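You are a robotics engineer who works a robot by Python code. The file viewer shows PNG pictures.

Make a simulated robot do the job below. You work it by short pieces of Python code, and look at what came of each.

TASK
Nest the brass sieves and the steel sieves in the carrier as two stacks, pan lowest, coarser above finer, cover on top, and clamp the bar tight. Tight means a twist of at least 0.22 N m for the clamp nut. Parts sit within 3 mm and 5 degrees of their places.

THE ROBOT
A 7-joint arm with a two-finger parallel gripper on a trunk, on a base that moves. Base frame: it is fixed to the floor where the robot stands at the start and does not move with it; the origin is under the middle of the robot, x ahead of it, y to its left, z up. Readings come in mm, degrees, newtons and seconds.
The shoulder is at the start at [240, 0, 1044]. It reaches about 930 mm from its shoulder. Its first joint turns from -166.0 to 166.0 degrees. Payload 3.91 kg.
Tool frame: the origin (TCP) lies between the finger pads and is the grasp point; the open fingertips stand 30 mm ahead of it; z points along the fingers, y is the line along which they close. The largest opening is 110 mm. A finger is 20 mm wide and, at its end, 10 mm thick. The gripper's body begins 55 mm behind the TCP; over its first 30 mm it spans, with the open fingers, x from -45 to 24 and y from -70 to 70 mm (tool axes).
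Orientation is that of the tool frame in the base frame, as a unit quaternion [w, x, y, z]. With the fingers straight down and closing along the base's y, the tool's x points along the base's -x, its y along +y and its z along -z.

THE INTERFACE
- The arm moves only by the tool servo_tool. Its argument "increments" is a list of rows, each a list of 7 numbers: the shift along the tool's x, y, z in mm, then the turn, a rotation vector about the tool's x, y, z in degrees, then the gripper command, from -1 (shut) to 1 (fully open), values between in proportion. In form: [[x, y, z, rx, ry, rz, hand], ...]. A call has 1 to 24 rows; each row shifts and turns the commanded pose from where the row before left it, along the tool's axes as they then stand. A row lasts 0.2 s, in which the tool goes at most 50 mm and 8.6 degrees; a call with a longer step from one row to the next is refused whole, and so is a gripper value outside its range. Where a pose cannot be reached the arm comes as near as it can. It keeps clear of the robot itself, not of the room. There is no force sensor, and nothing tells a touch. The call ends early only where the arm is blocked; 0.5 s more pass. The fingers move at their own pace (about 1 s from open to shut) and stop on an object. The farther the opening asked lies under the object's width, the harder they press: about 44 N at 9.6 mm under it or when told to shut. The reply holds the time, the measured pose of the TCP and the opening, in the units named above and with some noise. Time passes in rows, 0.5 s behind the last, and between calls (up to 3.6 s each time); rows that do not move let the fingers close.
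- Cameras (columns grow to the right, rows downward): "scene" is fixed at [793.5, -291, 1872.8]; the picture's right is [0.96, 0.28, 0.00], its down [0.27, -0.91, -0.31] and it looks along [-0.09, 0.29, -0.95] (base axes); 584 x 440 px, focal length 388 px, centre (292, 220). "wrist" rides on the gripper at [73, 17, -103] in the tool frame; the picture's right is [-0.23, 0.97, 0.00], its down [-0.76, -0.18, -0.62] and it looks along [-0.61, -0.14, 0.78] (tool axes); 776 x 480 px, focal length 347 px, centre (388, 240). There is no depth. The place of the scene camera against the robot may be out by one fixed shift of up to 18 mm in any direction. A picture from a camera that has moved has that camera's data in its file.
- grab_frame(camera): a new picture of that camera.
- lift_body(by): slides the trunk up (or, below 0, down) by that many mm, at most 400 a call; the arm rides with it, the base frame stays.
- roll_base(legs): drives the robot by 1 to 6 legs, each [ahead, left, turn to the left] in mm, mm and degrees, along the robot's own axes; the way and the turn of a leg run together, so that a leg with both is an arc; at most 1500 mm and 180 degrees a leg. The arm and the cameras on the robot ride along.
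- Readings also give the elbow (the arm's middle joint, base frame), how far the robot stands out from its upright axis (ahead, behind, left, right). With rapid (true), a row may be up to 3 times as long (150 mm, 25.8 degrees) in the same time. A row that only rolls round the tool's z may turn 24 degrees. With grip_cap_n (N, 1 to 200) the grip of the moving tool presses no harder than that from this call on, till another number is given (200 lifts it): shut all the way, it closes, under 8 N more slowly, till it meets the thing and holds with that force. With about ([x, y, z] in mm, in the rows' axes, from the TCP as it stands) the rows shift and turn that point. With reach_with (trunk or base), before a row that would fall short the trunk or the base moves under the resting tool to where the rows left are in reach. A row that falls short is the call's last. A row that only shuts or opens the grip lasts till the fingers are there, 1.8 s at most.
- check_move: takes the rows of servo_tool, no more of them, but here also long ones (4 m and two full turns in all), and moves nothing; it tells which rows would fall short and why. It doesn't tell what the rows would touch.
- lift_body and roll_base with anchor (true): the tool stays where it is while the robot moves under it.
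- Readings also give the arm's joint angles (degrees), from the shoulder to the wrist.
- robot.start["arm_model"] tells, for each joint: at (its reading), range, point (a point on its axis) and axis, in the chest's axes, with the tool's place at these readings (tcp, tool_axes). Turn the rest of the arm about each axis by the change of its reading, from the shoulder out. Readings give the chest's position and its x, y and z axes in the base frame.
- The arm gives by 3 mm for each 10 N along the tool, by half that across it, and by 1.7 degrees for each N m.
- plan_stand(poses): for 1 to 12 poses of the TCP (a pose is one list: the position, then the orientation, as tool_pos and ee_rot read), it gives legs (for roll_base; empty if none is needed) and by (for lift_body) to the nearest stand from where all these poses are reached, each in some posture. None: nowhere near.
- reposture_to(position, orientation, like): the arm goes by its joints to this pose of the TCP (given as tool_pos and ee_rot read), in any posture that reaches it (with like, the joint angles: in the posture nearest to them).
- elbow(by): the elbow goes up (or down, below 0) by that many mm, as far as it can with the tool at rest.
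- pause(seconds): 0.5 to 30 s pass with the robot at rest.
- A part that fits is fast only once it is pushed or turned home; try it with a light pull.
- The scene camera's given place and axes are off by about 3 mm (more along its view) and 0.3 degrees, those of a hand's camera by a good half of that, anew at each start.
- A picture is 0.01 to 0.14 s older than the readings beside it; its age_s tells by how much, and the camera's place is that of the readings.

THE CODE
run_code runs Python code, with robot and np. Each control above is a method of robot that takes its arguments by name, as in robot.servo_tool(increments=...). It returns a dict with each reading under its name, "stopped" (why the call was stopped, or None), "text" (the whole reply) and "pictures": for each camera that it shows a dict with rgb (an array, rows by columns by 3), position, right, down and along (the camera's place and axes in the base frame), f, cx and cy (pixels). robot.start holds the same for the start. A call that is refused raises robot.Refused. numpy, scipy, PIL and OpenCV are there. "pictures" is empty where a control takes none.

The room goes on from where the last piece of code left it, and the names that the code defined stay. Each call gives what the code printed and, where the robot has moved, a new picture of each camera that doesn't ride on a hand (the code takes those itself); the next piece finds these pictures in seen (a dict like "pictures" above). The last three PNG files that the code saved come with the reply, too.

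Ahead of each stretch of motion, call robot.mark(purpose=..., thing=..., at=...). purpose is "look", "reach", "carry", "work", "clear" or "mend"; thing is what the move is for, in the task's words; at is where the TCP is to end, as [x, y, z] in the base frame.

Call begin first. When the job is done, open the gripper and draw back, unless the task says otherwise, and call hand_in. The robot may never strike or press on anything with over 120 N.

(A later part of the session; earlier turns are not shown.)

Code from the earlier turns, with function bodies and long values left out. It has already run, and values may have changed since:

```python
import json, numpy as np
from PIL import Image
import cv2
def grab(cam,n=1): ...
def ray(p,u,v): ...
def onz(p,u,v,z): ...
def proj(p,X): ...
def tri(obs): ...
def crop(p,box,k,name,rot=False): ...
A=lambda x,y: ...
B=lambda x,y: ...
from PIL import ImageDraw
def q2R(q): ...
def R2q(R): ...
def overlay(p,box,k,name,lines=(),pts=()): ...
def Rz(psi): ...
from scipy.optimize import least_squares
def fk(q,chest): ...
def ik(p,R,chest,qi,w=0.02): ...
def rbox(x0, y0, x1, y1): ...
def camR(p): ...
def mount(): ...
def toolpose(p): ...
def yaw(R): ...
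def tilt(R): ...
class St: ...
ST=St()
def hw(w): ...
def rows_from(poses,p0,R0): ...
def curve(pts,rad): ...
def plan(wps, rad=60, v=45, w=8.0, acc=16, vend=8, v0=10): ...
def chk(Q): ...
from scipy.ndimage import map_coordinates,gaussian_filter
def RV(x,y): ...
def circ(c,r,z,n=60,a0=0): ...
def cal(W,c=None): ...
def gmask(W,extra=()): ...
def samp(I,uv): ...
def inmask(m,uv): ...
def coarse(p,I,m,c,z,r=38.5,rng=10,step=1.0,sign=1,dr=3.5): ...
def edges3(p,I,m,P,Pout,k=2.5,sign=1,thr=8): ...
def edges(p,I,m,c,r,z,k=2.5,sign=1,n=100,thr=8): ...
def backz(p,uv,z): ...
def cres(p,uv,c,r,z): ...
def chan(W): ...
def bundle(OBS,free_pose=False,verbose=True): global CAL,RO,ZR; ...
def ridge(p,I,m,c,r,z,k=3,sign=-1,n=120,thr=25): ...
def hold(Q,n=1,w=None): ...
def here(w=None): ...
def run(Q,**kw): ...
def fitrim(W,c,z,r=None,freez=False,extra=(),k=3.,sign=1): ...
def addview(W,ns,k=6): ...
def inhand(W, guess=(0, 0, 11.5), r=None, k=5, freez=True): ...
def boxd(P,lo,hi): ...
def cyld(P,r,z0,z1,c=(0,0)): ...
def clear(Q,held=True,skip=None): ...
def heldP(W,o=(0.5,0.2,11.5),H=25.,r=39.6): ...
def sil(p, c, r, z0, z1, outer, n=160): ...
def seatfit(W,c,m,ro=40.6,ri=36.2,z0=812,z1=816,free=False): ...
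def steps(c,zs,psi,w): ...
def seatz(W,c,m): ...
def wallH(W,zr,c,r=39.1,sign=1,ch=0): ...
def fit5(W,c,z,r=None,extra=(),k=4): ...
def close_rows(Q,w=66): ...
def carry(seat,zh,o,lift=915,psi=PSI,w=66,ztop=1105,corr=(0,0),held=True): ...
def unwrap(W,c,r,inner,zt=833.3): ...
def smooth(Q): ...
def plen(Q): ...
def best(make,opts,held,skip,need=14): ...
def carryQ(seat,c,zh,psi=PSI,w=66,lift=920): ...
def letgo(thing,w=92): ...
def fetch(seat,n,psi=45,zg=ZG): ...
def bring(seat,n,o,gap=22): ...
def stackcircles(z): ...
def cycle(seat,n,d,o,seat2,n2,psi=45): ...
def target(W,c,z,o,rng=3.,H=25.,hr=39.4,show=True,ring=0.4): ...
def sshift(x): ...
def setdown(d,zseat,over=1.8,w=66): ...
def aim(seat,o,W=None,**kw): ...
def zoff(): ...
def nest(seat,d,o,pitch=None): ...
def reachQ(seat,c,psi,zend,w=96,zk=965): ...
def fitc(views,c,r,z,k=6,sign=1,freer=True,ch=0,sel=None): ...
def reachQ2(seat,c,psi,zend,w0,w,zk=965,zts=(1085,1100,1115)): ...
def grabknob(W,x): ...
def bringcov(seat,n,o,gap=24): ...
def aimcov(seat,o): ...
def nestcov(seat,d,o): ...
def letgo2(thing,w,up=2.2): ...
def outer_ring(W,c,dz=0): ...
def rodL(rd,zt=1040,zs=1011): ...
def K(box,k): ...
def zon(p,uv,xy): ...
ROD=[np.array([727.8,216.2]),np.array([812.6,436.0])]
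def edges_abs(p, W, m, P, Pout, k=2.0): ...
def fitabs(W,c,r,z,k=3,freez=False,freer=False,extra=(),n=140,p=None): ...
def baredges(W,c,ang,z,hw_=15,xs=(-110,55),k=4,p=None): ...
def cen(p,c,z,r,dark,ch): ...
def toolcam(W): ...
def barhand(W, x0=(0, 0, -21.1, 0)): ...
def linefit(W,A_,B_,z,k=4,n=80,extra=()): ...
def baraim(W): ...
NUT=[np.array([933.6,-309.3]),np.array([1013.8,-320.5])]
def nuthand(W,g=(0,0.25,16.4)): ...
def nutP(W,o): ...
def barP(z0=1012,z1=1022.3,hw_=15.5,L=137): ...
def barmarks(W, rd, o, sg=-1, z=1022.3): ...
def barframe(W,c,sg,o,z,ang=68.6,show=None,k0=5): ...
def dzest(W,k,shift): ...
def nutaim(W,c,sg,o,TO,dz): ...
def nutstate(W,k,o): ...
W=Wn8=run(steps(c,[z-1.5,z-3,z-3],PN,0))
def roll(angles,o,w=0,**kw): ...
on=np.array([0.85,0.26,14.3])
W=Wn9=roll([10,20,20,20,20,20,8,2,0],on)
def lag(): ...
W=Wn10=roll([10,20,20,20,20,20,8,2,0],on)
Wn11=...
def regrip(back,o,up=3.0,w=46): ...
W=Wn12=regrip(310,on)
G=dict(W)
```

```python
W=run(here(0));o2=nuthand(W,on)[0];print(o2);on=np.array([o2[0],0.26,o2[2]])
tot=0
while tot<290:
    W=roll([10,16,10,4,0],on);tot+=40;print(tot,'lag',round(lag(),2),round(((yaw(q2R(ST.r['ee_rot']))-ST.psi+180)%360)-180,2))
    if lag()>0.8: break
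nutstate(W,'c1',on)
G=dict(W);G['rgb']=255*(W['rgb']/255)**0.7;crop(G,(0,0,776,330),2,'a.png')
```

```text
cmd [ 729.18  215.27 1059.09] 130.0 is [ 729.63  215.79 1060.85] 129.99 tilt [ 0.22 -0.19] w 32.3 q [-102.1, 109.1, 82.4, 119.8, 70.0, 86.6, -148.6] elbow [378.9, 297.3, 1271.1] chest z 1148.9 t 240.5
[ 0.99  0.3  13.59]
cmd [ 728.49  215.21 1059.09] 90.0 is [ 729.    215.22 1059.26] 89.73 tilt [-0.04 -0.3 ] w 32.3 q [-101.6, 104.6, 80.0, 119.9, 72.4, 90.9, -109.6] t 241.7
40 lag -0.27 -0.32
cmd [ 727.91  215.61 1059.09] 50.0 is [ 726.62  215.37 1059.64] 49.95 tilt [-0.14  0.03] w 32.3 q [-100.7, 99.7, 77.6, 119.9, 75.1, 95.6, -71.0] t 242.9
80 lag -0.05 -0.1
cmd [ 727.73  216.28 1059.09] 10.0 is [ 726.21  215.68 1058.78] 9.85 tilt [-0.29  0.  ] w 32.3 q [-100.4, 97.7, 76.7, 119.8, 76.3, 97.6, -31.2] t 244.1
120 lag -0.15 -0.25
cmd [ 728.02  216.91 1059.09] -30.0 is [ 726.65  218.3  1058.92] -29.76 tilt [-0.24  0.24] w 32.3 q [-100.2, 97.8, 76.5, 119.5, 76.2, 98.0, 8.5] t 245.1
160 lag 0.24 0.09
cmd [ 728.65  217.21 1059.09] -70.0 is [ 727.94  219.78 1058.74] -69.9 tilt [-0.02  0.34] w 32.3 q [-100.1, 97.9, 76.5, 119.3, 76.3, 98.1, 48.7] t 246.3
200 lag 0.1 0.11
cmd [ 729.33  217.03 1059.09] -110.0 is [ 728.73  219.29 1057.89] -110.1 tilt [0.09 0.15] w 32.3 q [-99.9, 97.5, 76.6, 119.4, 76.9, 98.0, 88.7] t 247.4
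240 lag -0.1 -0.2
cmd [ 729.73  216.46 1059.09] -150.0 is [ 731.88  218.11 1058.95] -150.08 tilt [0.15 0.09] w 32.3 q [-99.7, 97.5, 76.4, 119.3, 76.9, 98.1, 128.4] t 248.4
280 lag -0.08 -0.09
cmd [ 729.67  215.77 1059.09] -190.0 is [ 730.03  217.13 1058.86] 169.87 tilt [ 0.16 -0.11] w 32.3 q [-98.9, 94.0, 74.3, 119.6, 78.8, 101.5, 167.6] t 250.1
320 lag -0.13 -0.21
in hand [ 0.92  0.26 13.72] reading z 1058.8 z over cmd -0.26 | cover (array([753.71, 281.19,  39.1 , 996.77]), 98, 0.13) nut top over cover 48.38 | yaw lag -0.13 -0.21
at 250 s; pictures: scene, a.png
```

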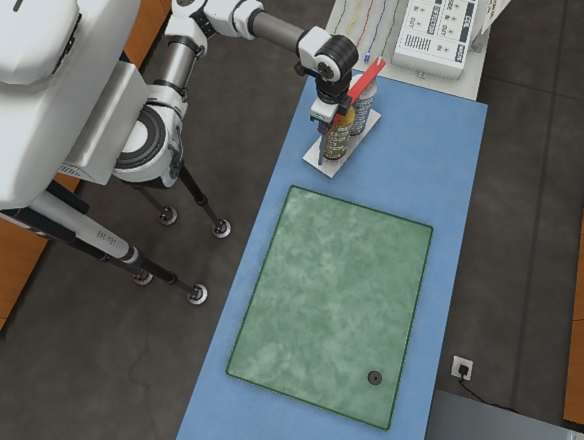

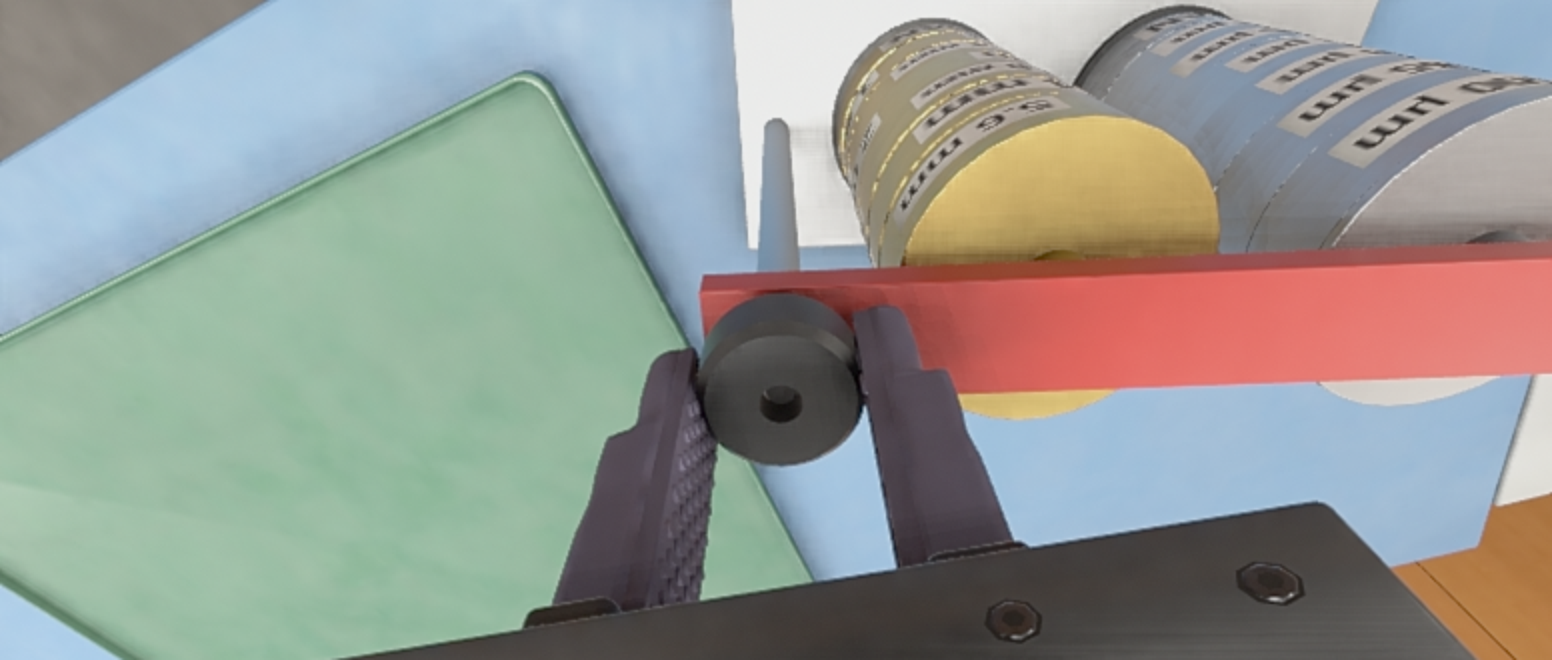

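```python
Wn13=grab('wrist',10);Wn13['w']=32.3
ims=[]
for w in (Wn8,Wn9,Wn10,Wn11,Wn12,Wn13):
    o2=nuthand(w,on)[0];q=toolcam(w);uv=proj(q,o2*[1,-1,-1]);a=np.clip(w['rgb'],0,255)
    M=np.float32([[12,0,180-12*uv[0]],[0,12,180-12*uv[1]]]);im=cv2.warpAffine(a.astype(np.float32),M,(360,360),flags=cv2.INTER_CUBIC)
    im=np.clip(255*(np.clip(im,0,None)/110)**0.7,0,255).astype(np.uint8);im=Image.fromarray(im);d_=ImageDraw.Draw(im)
    for dep,col in [(4,'red'),(6,'yellow'),(8,'lime')]:
        pts=(proj(q,circ(o2*[1,-1,-1],3,-o2[2]-dep,40)[14:27])-uv)*12+180;d_.line([tuple(x) for x in pts],fill=col)
    ims.append(np.array(im))
Image.fromarray(np.vstack([np.hstack(ims[:3]),np.hstack(ims[3:])])).save('a.png')
# the bar's thickness from its side face
p=cal(Wn13);I=gaussian_filter(Wn13['rgb'].astype(float),(0.6,0.6,0))
L=[]
bf=barframe(Wn13,[730.5,217.5],-1,on,1022.3);print(bf)
a=np.radians(bf[0][3]);uu=np.array([np.cos(a),np.sin(a)]);nn=np.array([uu[1],-uu[0]]);c=bf[0][:2]
for dz_,col in [(0,'yellow'),(-8,'cyan'),(-10,'lime')]: L.append((np.array([[*(c-14*nn-17*uu),1022.3+dz_],[*(c-14*nn+140*uu),1022.3+dz_]]),col))
L.append((np.array([[*(c+14*nn-17*uu),1022.3],[*(c+14*nn+140*uu),1022.3]]),'yellow'))
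overlay(p,(340,110,620,240),5.5,'b.png',L)
S=grab('scene',8);crop(S,(305,95,355,145),20,'c.png')
```

```text
(array([729.2 , 217.95,  13.75,  68.65]), [32, 79, 12], 0.11)
at 250 s; pictures: a.png, b.png, c.png
```

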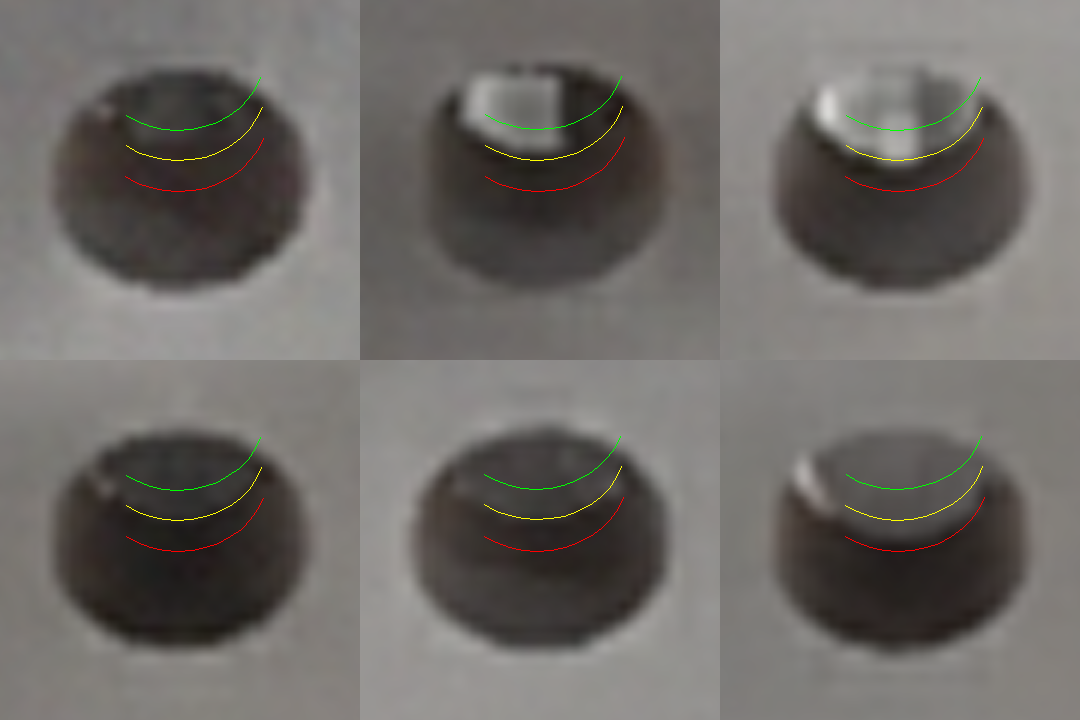

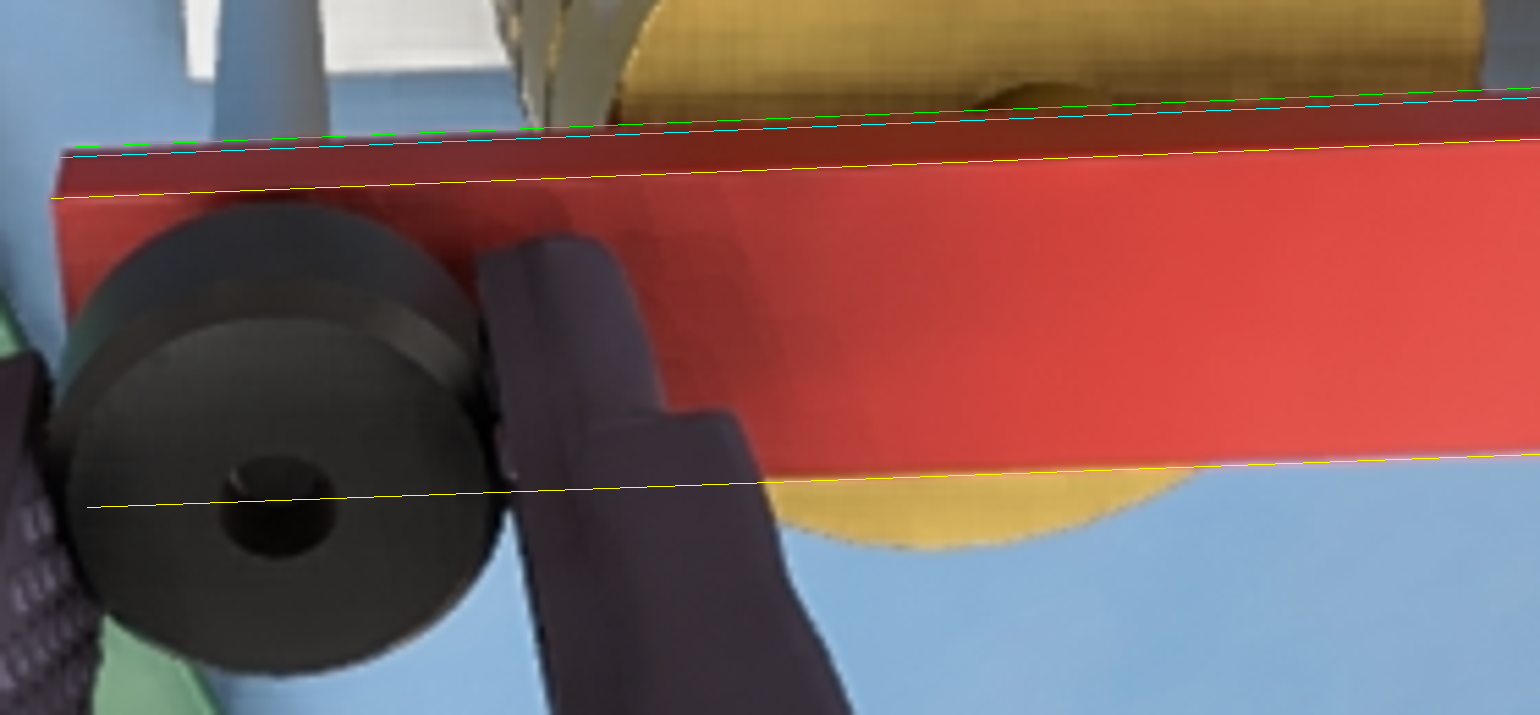

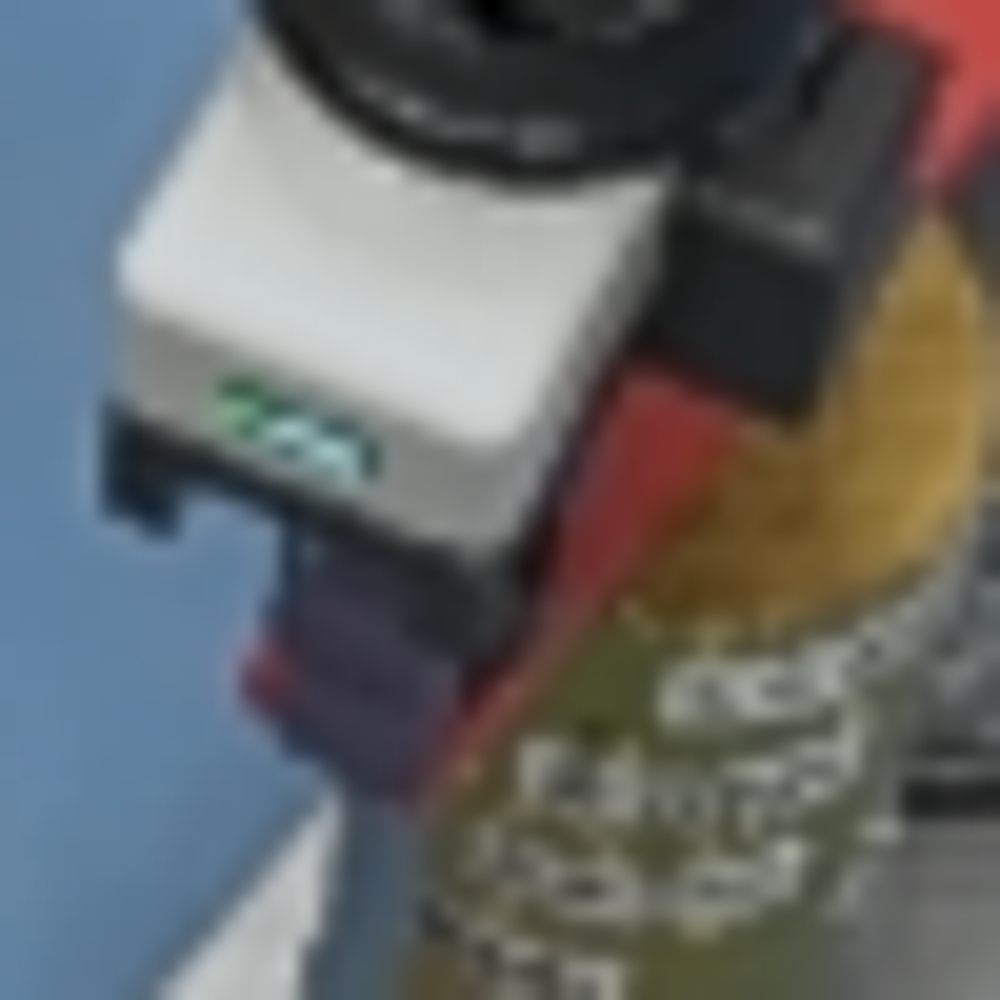

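```python
def lag2(): return (lag()+((yaw(q2R(ST.r['ee_rot']))-ST.psi+180)%360)-180)/2
def stroke(o,parts=(105,105,105)):
    tot=0
    for a in parts:
        n=int(np.ceil((a-21)/22));W=roll([12]+[(a-21)/n]*n+[7,2,0],o);tot+=a;print('  turned',tot,'lag',round(lag2(),2))
        if lag2()>0.75: return True,tot
    return False,tot
def retake(o,back=320,up=0):
    regrip(back,o,up=up);W=run(here(0),quiet=True);o2=nuthand(W,o)[0];print('in hand',o2,W['w']);return np.array([o2[0]+0.4,0.26,o2[2]])
on=np.array([1.4,0.26,13.7])
on=retake(on)
ok,tot=stroke(on);nutstate(ST.W,'c1',on)
G=dict(ST.W);G['rgb']=255*(G['rgb']/255)**0.7;crop(G,(0,0,776,330),2,'a.png')
```

```text
cmd [ 729.04  215.03 1059.09] 130.0 is [ 728.15  216.47 1059.55] 130.2 w 46.4 q [-102.2, 110.0, 82.9, 119.6, 69.3, 86.1, -148.3] t 255.1
in hand [ 0.34  0.28 15.2 ] 32.8
cmd [ 727.98  215.69 1059.09] 25.0 is [ 725.86  216.38 1060.62] 24.99 tilt [-0.06  0.  ] w 32.8 q [-100.3, 97.9, 76.7, 119.9, 76.3, 97.4, -46.4] t 258.5
  turned 105 lag -0.15
cmd [ 728.89  216.54 1059.09] -80.0 is [ 727.72  217.82 1060.64] -79.96 tilt [-0.05 -0.04] w 32.8 q [-100.4, 98.8, 77.1, 119.5, 76.0, 96.8, 58.9] t 260.1
  turned 210 lag 0.01
cmd [ 729.48  215.44 1059.09] -185.0 is [ 729.09  216.07 1058.32] 175.05 tilt [ 0.05 -0.11] w 32.8 q [-99.6, 96.1, 75.7, 119.8, 77.7, 99.0, 163.0] t 261.8
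  turned 315 lag 0.0
in hand [ 0.16  0.25 15.45] reading z 1058.5 z over cmd -0.68 | cover (array([753.87, 279.86,  39.1 , 995.44]), 91, 0.13) nut top over cover 47.43 | yaw lag 0.05 -0.04
at 262 s; pictures: scene, a.png
```

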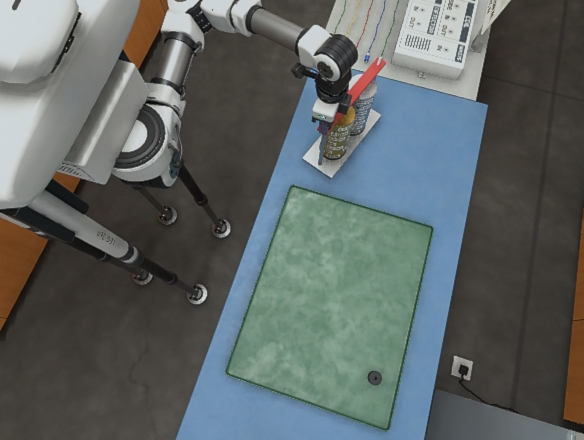

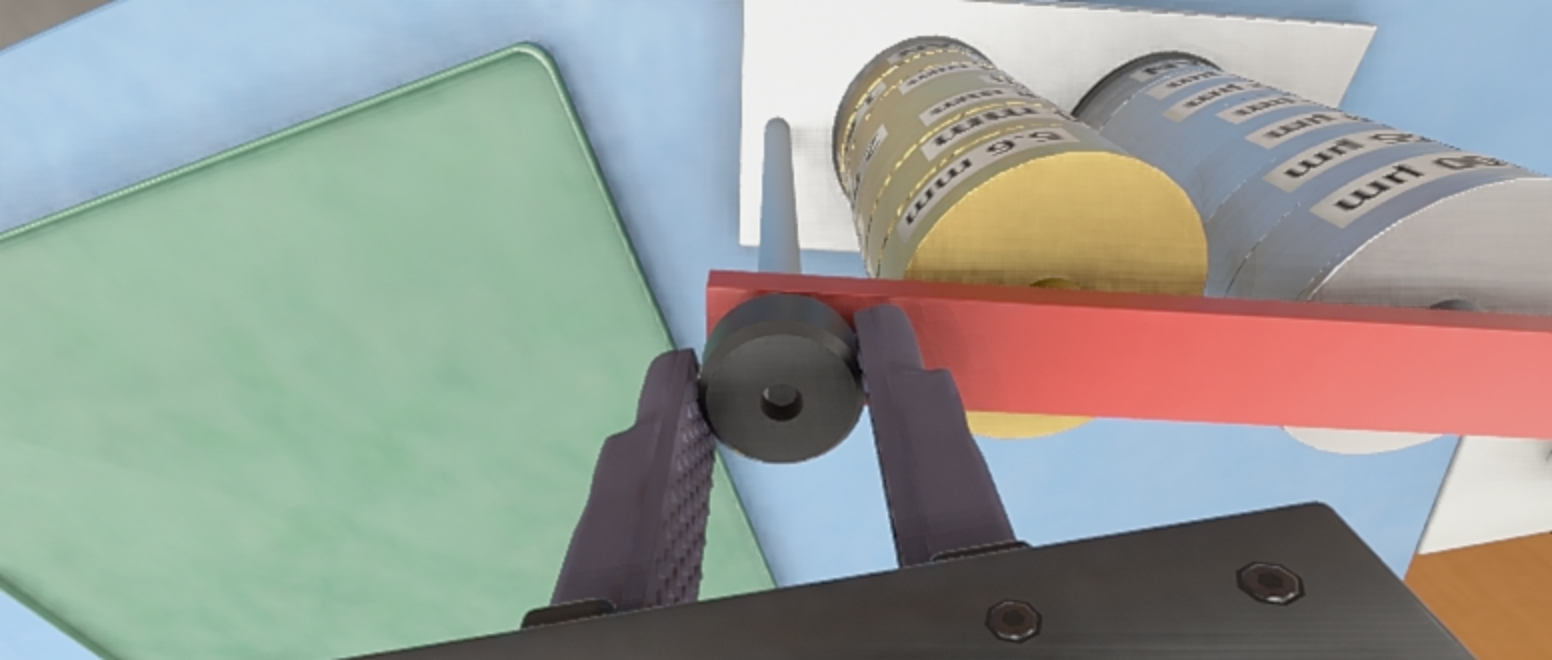

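```python
def bore(ws,o,name='a.png'):
    ims=[]
    for w in ws:
        o2=nuthand(w,o)[0];q=toolcam(w);uv=proj(q,o2*[1,-1,-1]);a=np.clip(w['rgb'],0,255)
        M=np.float32([[12,0,180-12*uv[0]],[0,12,180-12*uv[1]]]);im=cv2.warpAffine(a.astype(np.float32),M,(360,360),flags=cv2.INTER_CUBIC)
        im=np.clip(255*(np.clip(im,0,None)/110)**0.7,0,255).astype(np.uint8);im=Image.fromarray(im);d_=ImageDraw.Draw(im)
        for dep,col in [(2,'cyan'),(4,'red'),(6,'yellow')]:
            pts=(proj(q,circ(o2*[1,-1,-1],3,-o2[2]-dep,40)[14:27])-uv)*12+180;d_.line([tuple(x) for x in pts],fill=col)
        ims.append(np.array(im))
    Image.fromarray(np.hstack(ims)).save(name)
Wn14=grab('wrist',10);Wn14['w']=32.8
bore([Wn11,Wn13,Wn14],on)
```

```text
at 262 s; pictures: a.png
```

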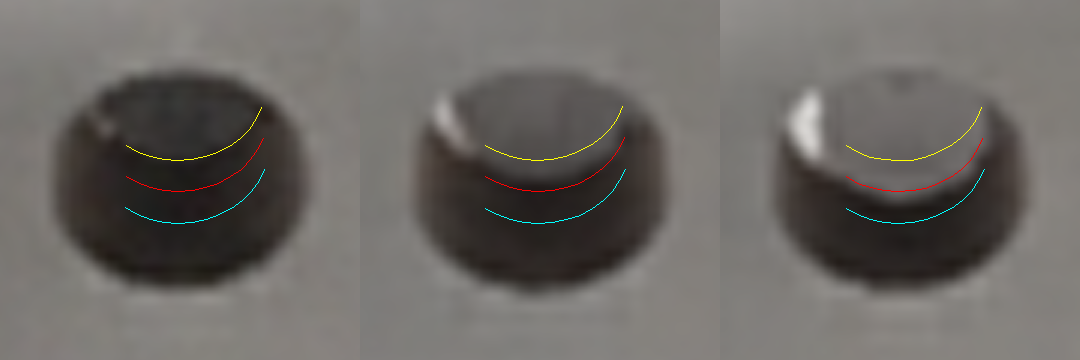

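```python
on=retake(np.array([1.0,0.26,14.5]),back=315,up=-1.5)
ok,tot=stroke(on);nutstate(ST.W,'c1',on);bore([Wn14,ST.W],on)
```

```text
cmd [ 728.95  214.85 1057.59] 130.0 is [ 728.53  214.63 1057.29] 130.13 w 45.8 q [-102.1, 108.3, 82.5, 120.0, 70.5, 87.0, -148.8] t 266.2
in hand [ 0.14  0.31 14.64] 32.2
cmd [ 728.2   215.44 1057.59] 25.0 is [ 726.88  215.91 1057.92] 24.93 tilt [-0.08 -0.08] w 32.2 q [-100.2, 97.0, 76.5, 120.0, 76.9, 97.9, -46.7] t 269.1
  turned 105 lag -0.06
cmd [ 728.96  216.02 1057.59] -80.0 is [ 727.93  216.86 1058.23] -79.72 tilt [-0.14 -0.16] w 33.1 q [-100.3, 98.0, 76.9, 119.8, 76.4, 97.0, 58.2] t 271.0
  turned 210 lag 0.29
cmd [ 729.32  215.13 1057.59] -185.0 is [ 728.63  217.18 1058.77] 175.39 tilt [ 0.1 -0. ] w 32.4 q [-99.6, 95.8, 75.6, 119.9, 77.9, 99.4, 162.5] t 273.0
  turned 315 lag 0.4
in hand [-1.13  0.3  15.69] reading z 1057.9 z over cmd 0.74 | cover (array([754.56, 280.91,  39.1 , 995.86]), 90, 0.13) nut top over cover 47.22 | yaw lag 0.39 0.41
at 273 s; pictures: scene, a.png
```

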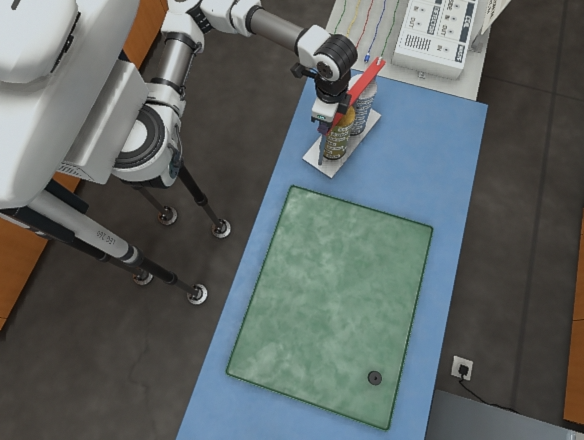

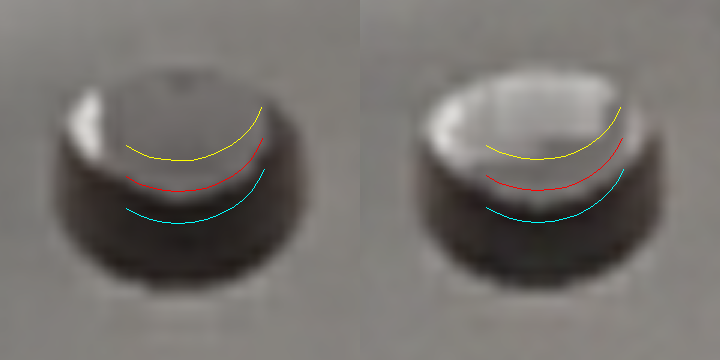

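```python
on=np.array([-0.5,0.26,15.])
W=roll([0,0,2,2,2,1.5],on,grip_cap_n=42);print('lag',lag(),lag2(),ST.r['text'])
```

```text
cmd [ 729.3   215.2  1057.59] -192.5 is [ 727.99  216.84 1058.29] 169.19 tilt [ 0.16 -0.07] w 31.7 q [-99.5, 95.3, 75.3, 119.9, 78.2, 99.9, 168.6] t 274.5
lag 1.6924592282646245 1.7046698166041665 t: 274.5
tool_pos: [728.7, 217.5, 1057.9]
ee_rot: [0.001, 0.094, 0.996, 0.002]
width: 31.7
joint angles: [-99.5, 95.3, 75.3, 119.9, 78.2, 99.9, 168.6]
elbow: [388.0, 317.7, 1194.2]
joints allow a turn about the tool's z of: [0.0, -160.0]
trunk travel left (down, up): [-666.0, 17.0]
robot x, y, heading: [173.5, -37.8, -0.1]
stands out: [602.0, 340.0, 425.0, 340.0]
chest position: [312.9, -40.3, 1152.3]
chest axes: [[1.0, -0.0022, 0.0001], [0.0022, 1.0, -0.0004], [-0.0001, 0.0004, 1.0]]
at 275 s; pictures: scene
```

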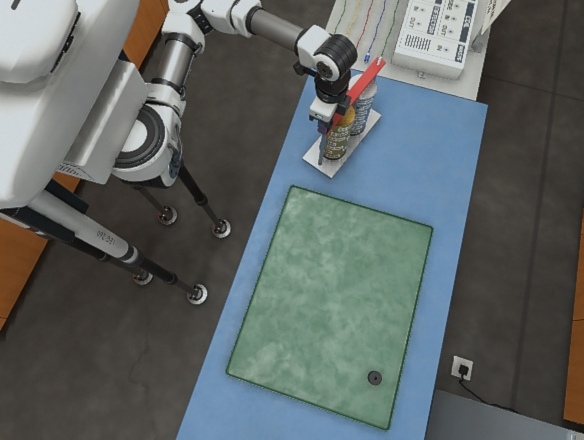

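```python
robot.mark(purpose='clear',thing='clamp nut',at=[float(x) for x in ST.p])
Q=here(48);Q[0,3]+=1.5
W=run(hold(Q,1),grip_cap_n=200);assert W['w']>44
c=NUT[1];c0=ST.p[:2]
robot.mark(purpose='reach',thing='second clamp nut',at=[float(c[0]),float(c[1]),840])
Q=plan([(*c0,1100,-178,50),(790,100,1100,-145,50),(*c,930,-35,50),(*c,866,-25,50)],rad=[30,70,45],v=48,w=8.5,vend=6,acc=16)
sm=smooth(Q);ck=chk(Q);print(len(Q),ck,sm[np.linalg.norm(sm[:,:2]-c0,axis=1)>4][0]);assert 'every' in ck
W=Wm1=run(hold(Q) if len(Q)!=24 else Q);p=cal(W);t,Rt=toolpose(W)
print(nuthand(W,(*(Rt.T@(np.r_[c,825.5]-t)),)))
crop(W,(250,60,530,300),3,'a.png')
```

```text
cmd [ 729.3   215.2  1057.59] -191.0 is [ 728.53  216.32 1058.46] 169.06 tilt [-0.15 -0.07] w 47.9 q [-99.4, 95.2, 75.3, 119.9, 78.0, 99.9, 168.6] elbow [388.0, 316.6, 1193.1] chest z 1152.3 t 275.6
23 every row is in reach [ 732.24  209.61 1083.34 -181.51   49.21]
cmd [1013.8 -320.5  866. ] -25.0 is [1013.32 -320.    867.52] -25.05 tilt [-0.08 -0.11] w 50.0 q [-1.6, 93.2, 110.6, 56.2, 75.4, 74.8, -27.1] elbow [773.2, -62.3, 1158.2] chest z 1149.7 t 280.6
(array([-2.24, -1.24, 43.11]), 60, 111, 0.08)
at 281 s; pictures: scene, a.png
```

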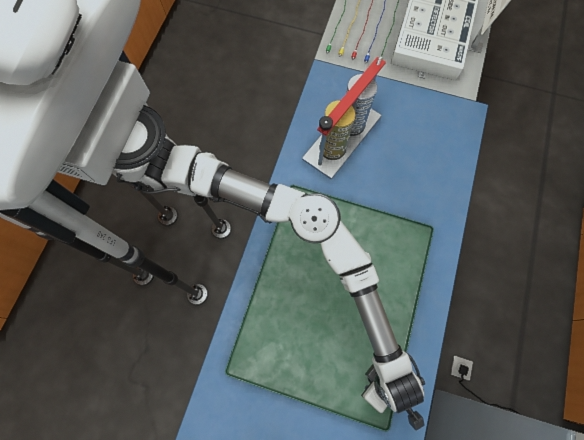

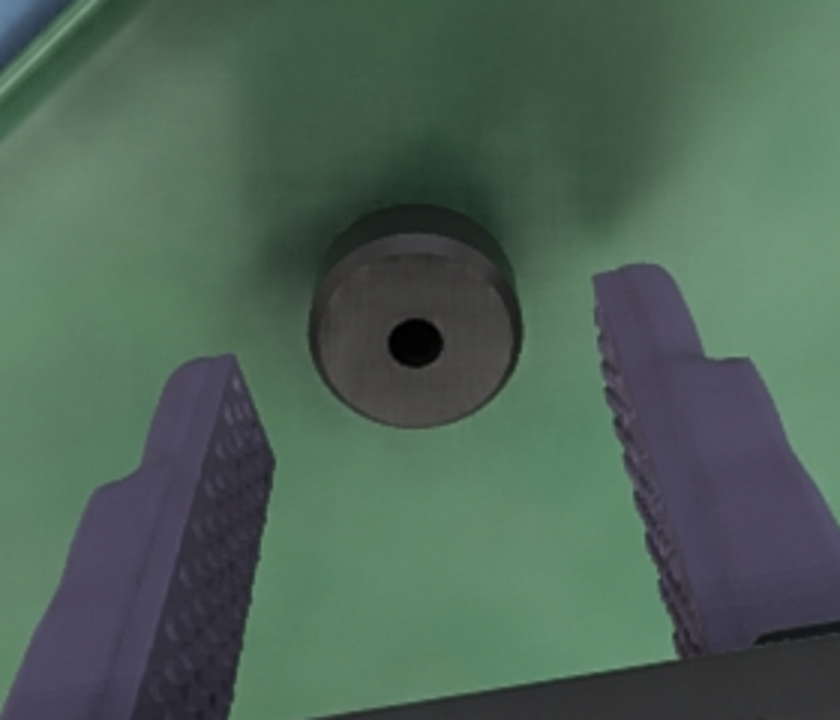

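```python
c=ST.p[:2]+(ST.R@[-1.5,-1.5,0])[:2];z=ST.p[2]-29.0
run(hold(plan([(*c,z+12,ST.psi,50),(*c,z,ST.psi,50)],rad=8,vend=4,acc=8)),quiet=True)
W=Wm2=run(here(0),grip_cap_n=26);o2=nuthand(W,(-.7,.26,14));print(o2);om=o2[0];assert 30<W['w']<35
PM=140.
c=ROD[1]-(Rz(PM)@[om[0],om[1],0])[:2]+[0.8,0.]
robot.mark(purpose='carry',thing='second clamp nut',at=[float(c[0]),float(c[1]),1062])
Q=plan([(*ST.p[:2],900,ST.psi+5,0),(870,230,1135,105,0),(*c,1138,PM,0),(*c,1120,PM,0)],rad=[45,90,15],v=49,w=8.5,vend=4,acc=16);ck=chk(Q);print(len(Q),ck);assert 'every' in ck
cl=clear(Q,held=False);print(cl);assert cl[0]>15
W=Wm3=run(hold(Q) if len(Q)!=24 else Q);print(nuthand(W,om));print(ST.r['text'])
overlay(cal(W),(200,20,600,300),3.8,'a.png',[(circ(ROD[1],3,1041.7),'yellow'),(circ(ROD[1],4.6,1022.3),'yellow')])
```

```text
cmd [1013.07 -318.51  837.  ] -25.0 is [1013.48 -318.71  839.37] -24.96 tilt [-0.1  -0.24] w 32.5 q [-1.3, 90.9, 111.6, 55.4, 76.6, 72.8, -27.0] elbow [774.7, -65.6, 1140.0] chest z 1149.7 t 283.2
(array([-0.21,  0.29, 14.14]), 60, 78, 0.12)
24 every row is in reach
(np.float64(46.0), 'f1', array([ 813.,  436., 1120.]))
cmd [ 813.06  435.92 1120.  ] 140.0 is [ 812.61  435.84 1121.32] 140.08 tilt [ 0.26 -0.11] w 32.5 q [-83.9, 111.2, 94.1, 64.8, 69.3, 95.1, -121.3] elbow [485.8, 293.8, 1278.9] chest z 1150.9 t 288.3
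(array([-0.43,  0.24, 14.36]), 60, 57, 0.08)
t: 288.3
tool_pos: [812.4, 436.8, 1119.5]
ee_rot: [0.001, 0.342, 0.94, 0.003]
width: 32.5
joint angles: [-83.9, 111.2, 94.1, 64.8, 69.3, 95.1, -121.3]
elbow: [485.8, 293.8, 1278.9]
joints allow a turn about the tool's z of: [290.0, -50.0]
trunk travel left (down, up): [-666.0, 17.0]
robot x, y, heading: [173.5, -37.8, -0.1]
stands out: [693.0, 340.0, 564.0, 340.0]
chest position: [312.7, -40.2, 1150.9]
chest axes: [[1.0, -0.0024, 0.0001], [0.0024, 1.0, 0.0], [-0.0001, 0.0, 1.0]]
at 288 s; pictures: scene, a.png
```

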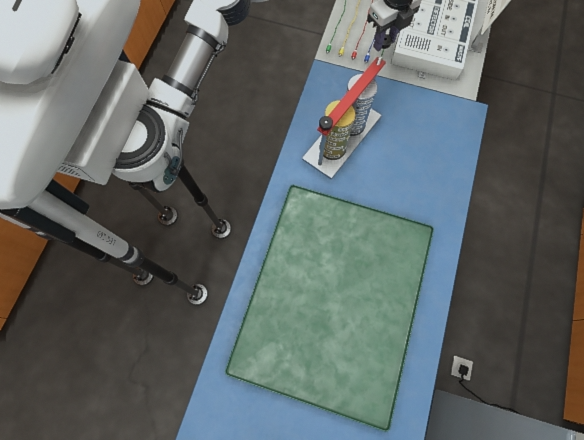

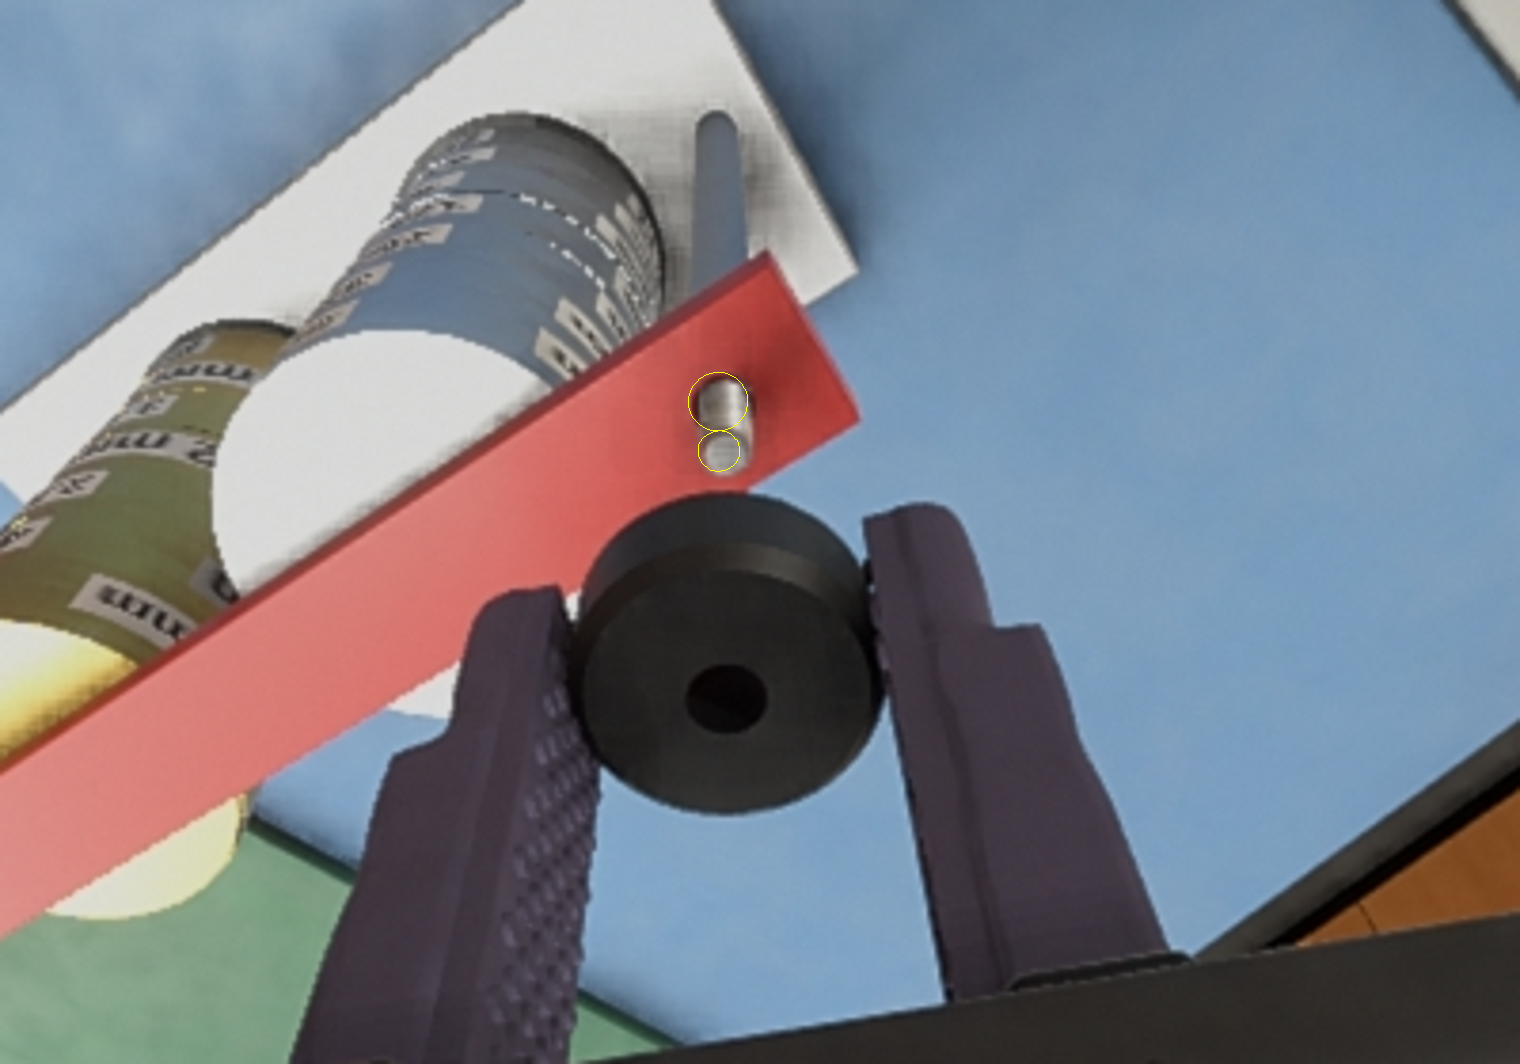

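```python
W=grab('wrist',10);W['w']=32.5;Wm3=W;om=np.array([-0.2,0.26,14.0])
dz=dzest(W,'c2',[1,0.5]);bf=barframe(W,ROD[1]+[.8,.6],1,om,1022.3+dz);print(bf)
tp=fitabs(W,ROD[1]+[1.,.2],3.,1041.7+dz,k=2,n=50);print(tp);TO2=tp[0][:2]-bf[0][:2];print('stud in bar frame',TO2)
d,gap=nutaim(W,ROD[1]+[.8,.6],1,om,TO2,dz)
G=dict(cal(W));G['rgb']=255*(W['rgb']/255)**0.8
overlay(G,(360,100,425,165),12,'b.png',[(circ(tp[0][:2],3,1041.7+dz),'yellow'),(circ(tp[0][:2],4,1040.7+dz),'cyan')])
assert np.linalg.norm(d)<3 and np.linalg.norm(TO2)<1.1 and tp[2]<0.35 and bf[2]<0.2
c=ST.p[:2]+d;z=ST.p[2]-(gap-19.4-2.0)
W=Wm4=run(hold(plan([(*c,z+15,PM,0),(*c,z,PM,0)],rad=10,vend=3,acc=8)))
t,Rt=toolpose(W);dz=dzest(W,'c2',(t+Rt@om)[:2]-ROD[1]);d,gap=nutaim(W,(t+Rt@om)[:2],1,om,TO2,dz)
```

```text
cover (array([790.4 , 374.74,  39.1 , 997.03]), 72, 0.12) dz 0.43 -1.48
(array([813.58, 435.51,  13.76,  69.01]), [11, 90, 90], 0.12)
(array([ 813.93,  435.8 ,    3.  , 1041.17]), 44, 0.1)
stud in bar frame [0.34 0.3 ]
bar (array([813.58, 435.51,  13.76,  69.01]), [11, 90, 90], 0.12) d [ 0.93 -0.28] nut bottom over bar 61.54 yaw vs bar 71.06
cmd [ 813.99  435.64 1079.86] 140.0 is [ 812.63  436.99 1079.5 ] 140.02 tilt [ 0.31 -0.15] w 32.5 q [-84.9, 108.5, 95.7, 68.1, 70.9, 91.5, -122.7] elbow [479.8, 295.4, 1264.1] chest z 1150.9 t 289.5
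cover (array([790.05, 376.6 ,  39.1 , 995.85]), 77, 0.13) dz -0.75 -3.16
bar (array([812.97, 436.53,  13.85,  67.41]), [0, 75, 67], 0.38) d [ 0.26 -0.44] nut bottom over bar 21.15 yaw vs bar 72.62
at 289 s; pictures: scene, b.png, a.png
```

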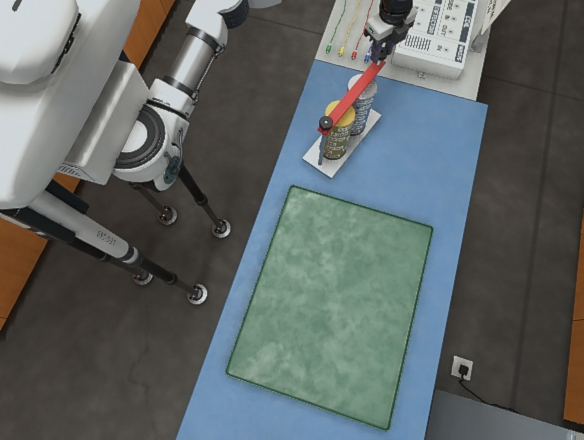

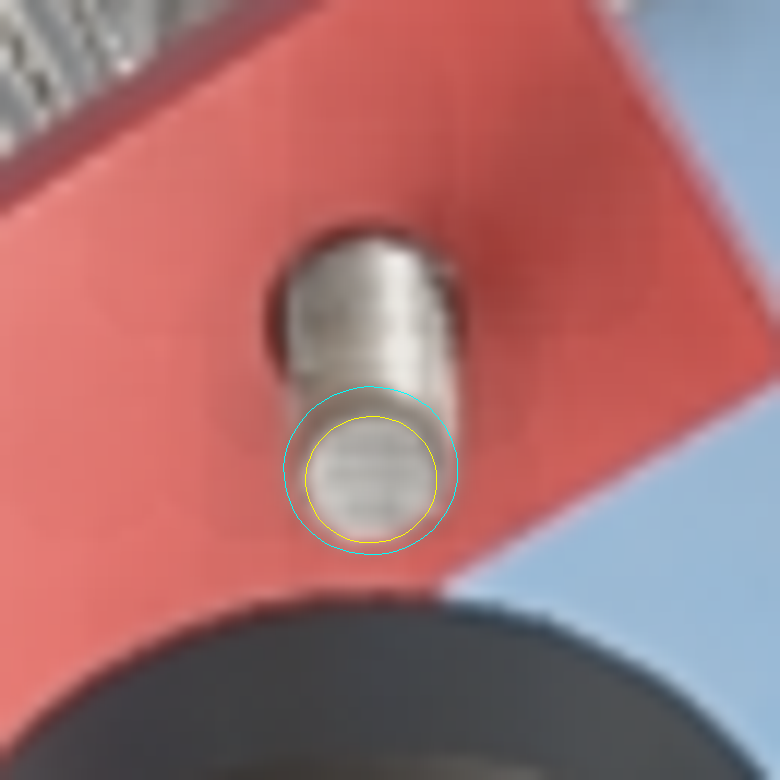

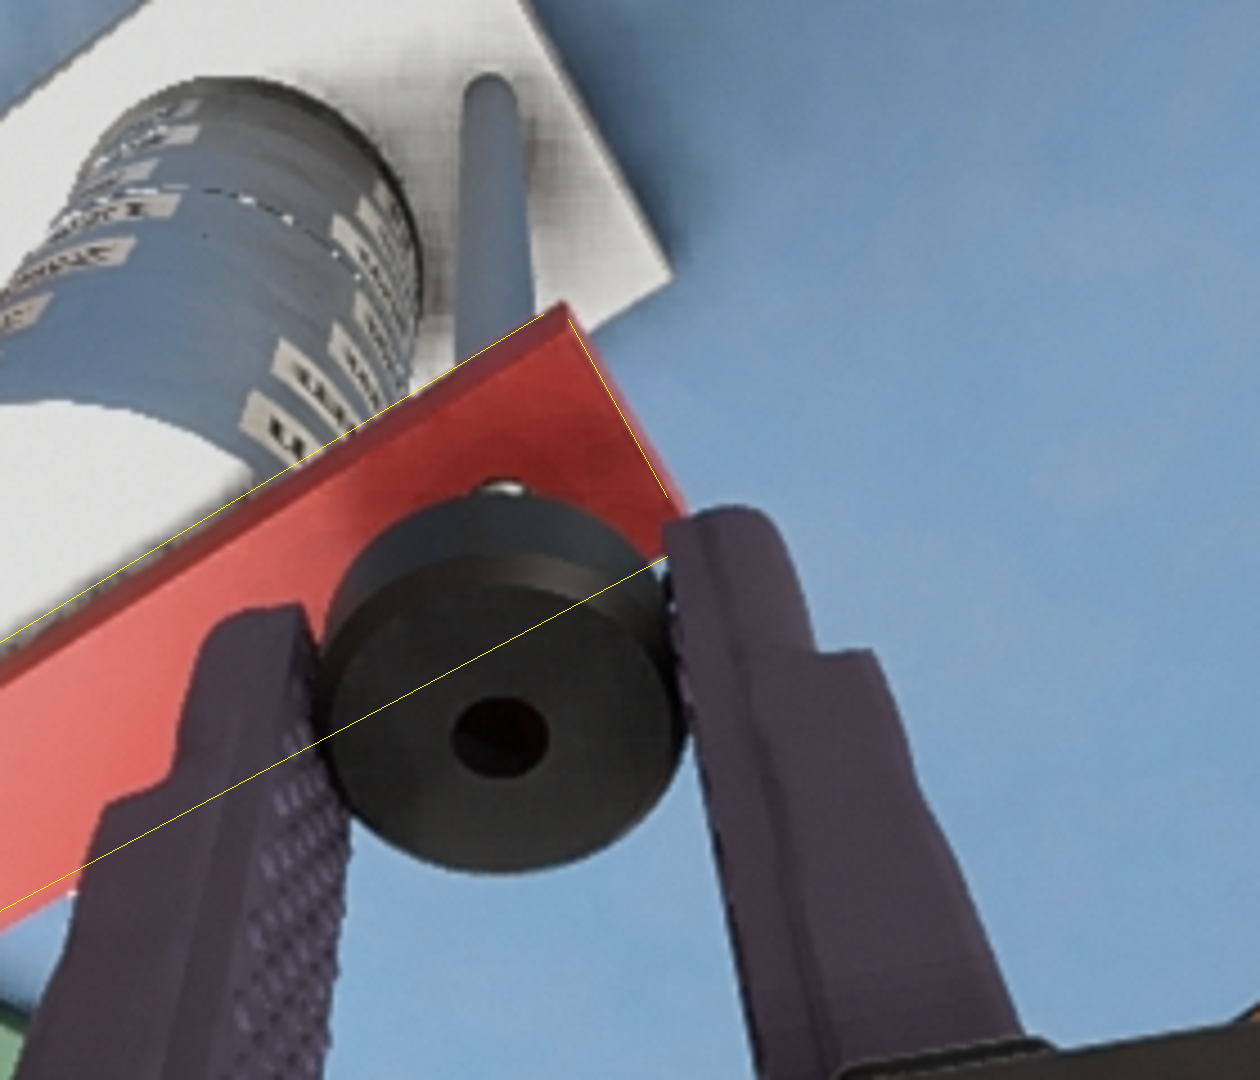

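```python
def endfit(W,c,z,o,sg=1,ang=68.7):
    p=cal(W);m=gmask(W,[nutP(W,o)]);a=np.radians(ang);uu=np.array([np.cos(a),np.sin(a),0]);nn=np.array([uu[1],-uu[0],0]);x=np.array(c,float)
    def lines(y):
        C=np.r_[y,z];dn=np.array([0,0,-10.]);low=dn if sg*((p['position']-C)@uu)>17 else 0*dn
        return [(C-14*nn+sg*15*uu+dn,C-14*nn-sg*22*uu+dn),(C+sg*17*uu-12*nn+low,C+sg*17*uu+12*nn+low)]
    for it in range(3):
        E=[edges_abs(p,W,m,np.linspace(a_,b_,60),None,4 if it==0 else 2) for a_,b_ in lines(x)]
        def f(y):
            r=[]
            for e,(a_,b_) in zip(E,lines(y)):
                a_,b_=proj(p,np.array([a_,b_]));n=np.array([b_[1]-a_[1],a_[0]-b_[0]]);r.append((e-a_)@n/np.linalg.norm(n))
            return np.concatenate(r)
        s=least_squares(f,x,loss='cauchy',f_scale=.3);x=s.x
    return x,[len(e) for e in E],round(float(np.median(np.abs(s.fun))),2)
for dz3,dz4 in [(-0.5,-1.95),(0.43,-0.75)]:
    e3=endfit(Wm3,[813.6,435.5],1022.3+dz3,om);tp=fitabs(Wm3,[813.9,435.8],3.,1041.7+dz3,k=1.5,n=50);e4=endfit(Wm4,[813,436.5],1022.3+dz4,om)
    t,Rt=toolpose(Wm4);nb=t+Rt@(om+[0,0,22]);st=e4[0]+tp[0][:2]-e3[0];print(e3,tp[0][:2],e4,'d',st-nb[:2])
G=dict(cal(Wm4));G['rgb']=255*(Wm4['rgb']/255)**0.7
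overlay(G,(360,100,440,180),12,'b.png',[(circ(st,4,1022.3+dz4),'yellow'),(circ(nb,4,1022.3+dz4),'cyan')])
```

```text
(array([813.8 , 435.45]), [58, 60], 0.16) [813.92 435.81] (array([813.28, 436.42]), [59, 38], 0.08) d [ 0.36 -0.47]
(array([813.62, 435.61]), [58, 60], 0.16) [813.69 436.12] (array([813.01, 436.69]), [60, 37], 0.09) d [ 0.03 -0.06]
at 289 s; pictures: b.png
```

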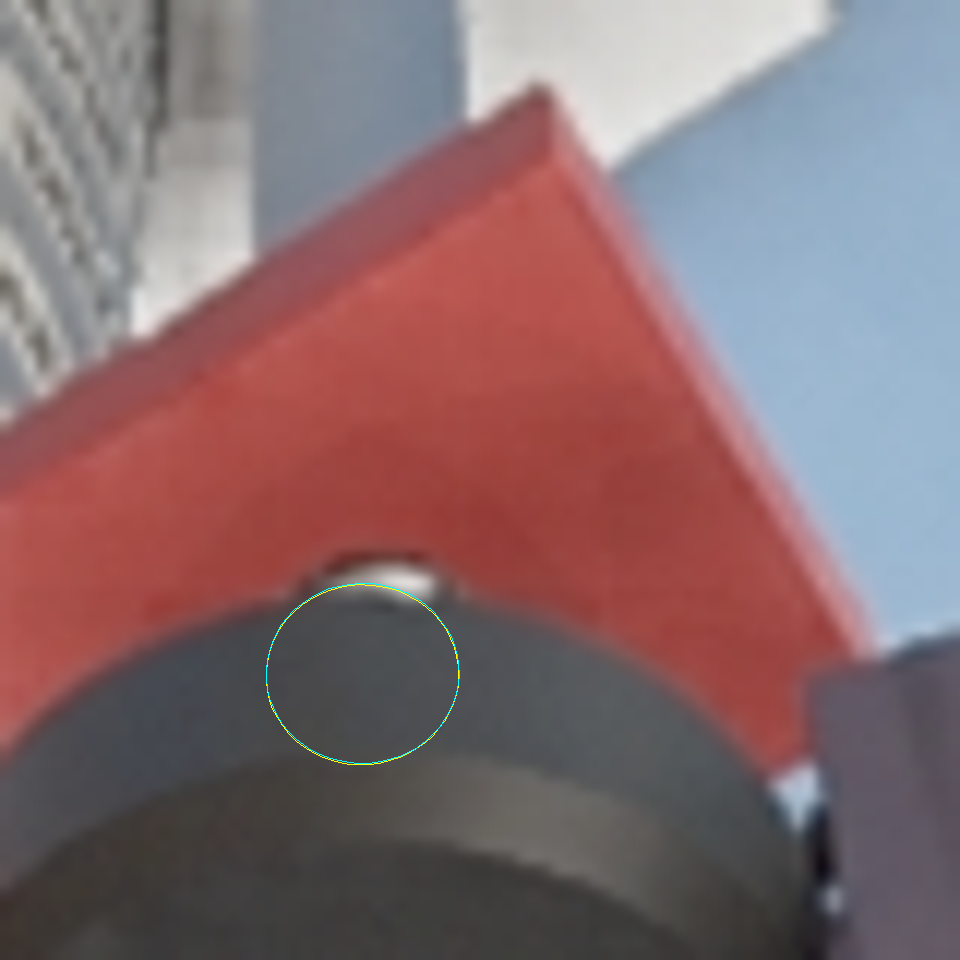

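```python
c=ST.p[:2]+[0.3,0.1]
robot.mark(purpose='carry',thing='second clamp nut',at=[float(c[0]),float(c[1]),1057.0])
W=run(steps(c,[1079,1077,1074.5,1072,1070,1070],PM,0))
nutstate(W,'c2',om)
Image.fromarray(np.clip(W['rgb'],0,255).astype(np.uint8)).save('b.png')
```

```text
cmd [ 814.29  435.74 1070.  ] 140.0 is [ 813.    435.36 1069.3 ] 139.95 tilt [ 0.38 -0.12] w 32.5 q [-85.0, 107.9, 96.1, 68.8, 71.3, 90.7, -123.0] elbow [476.2, 296.1, 1256.7] chest z 1150.9 t 291.0
in hand [-0.45  0.26 14.43] reading z 1069.7 z over cmd -0.5 | cover (array([790.24, 374.94,  39.1 , 994.86]), 77, 0.1) nut top over cover 60.01 | yaw lag -0.05 -0.09
at 291 s; pictures: scene, b.png
```

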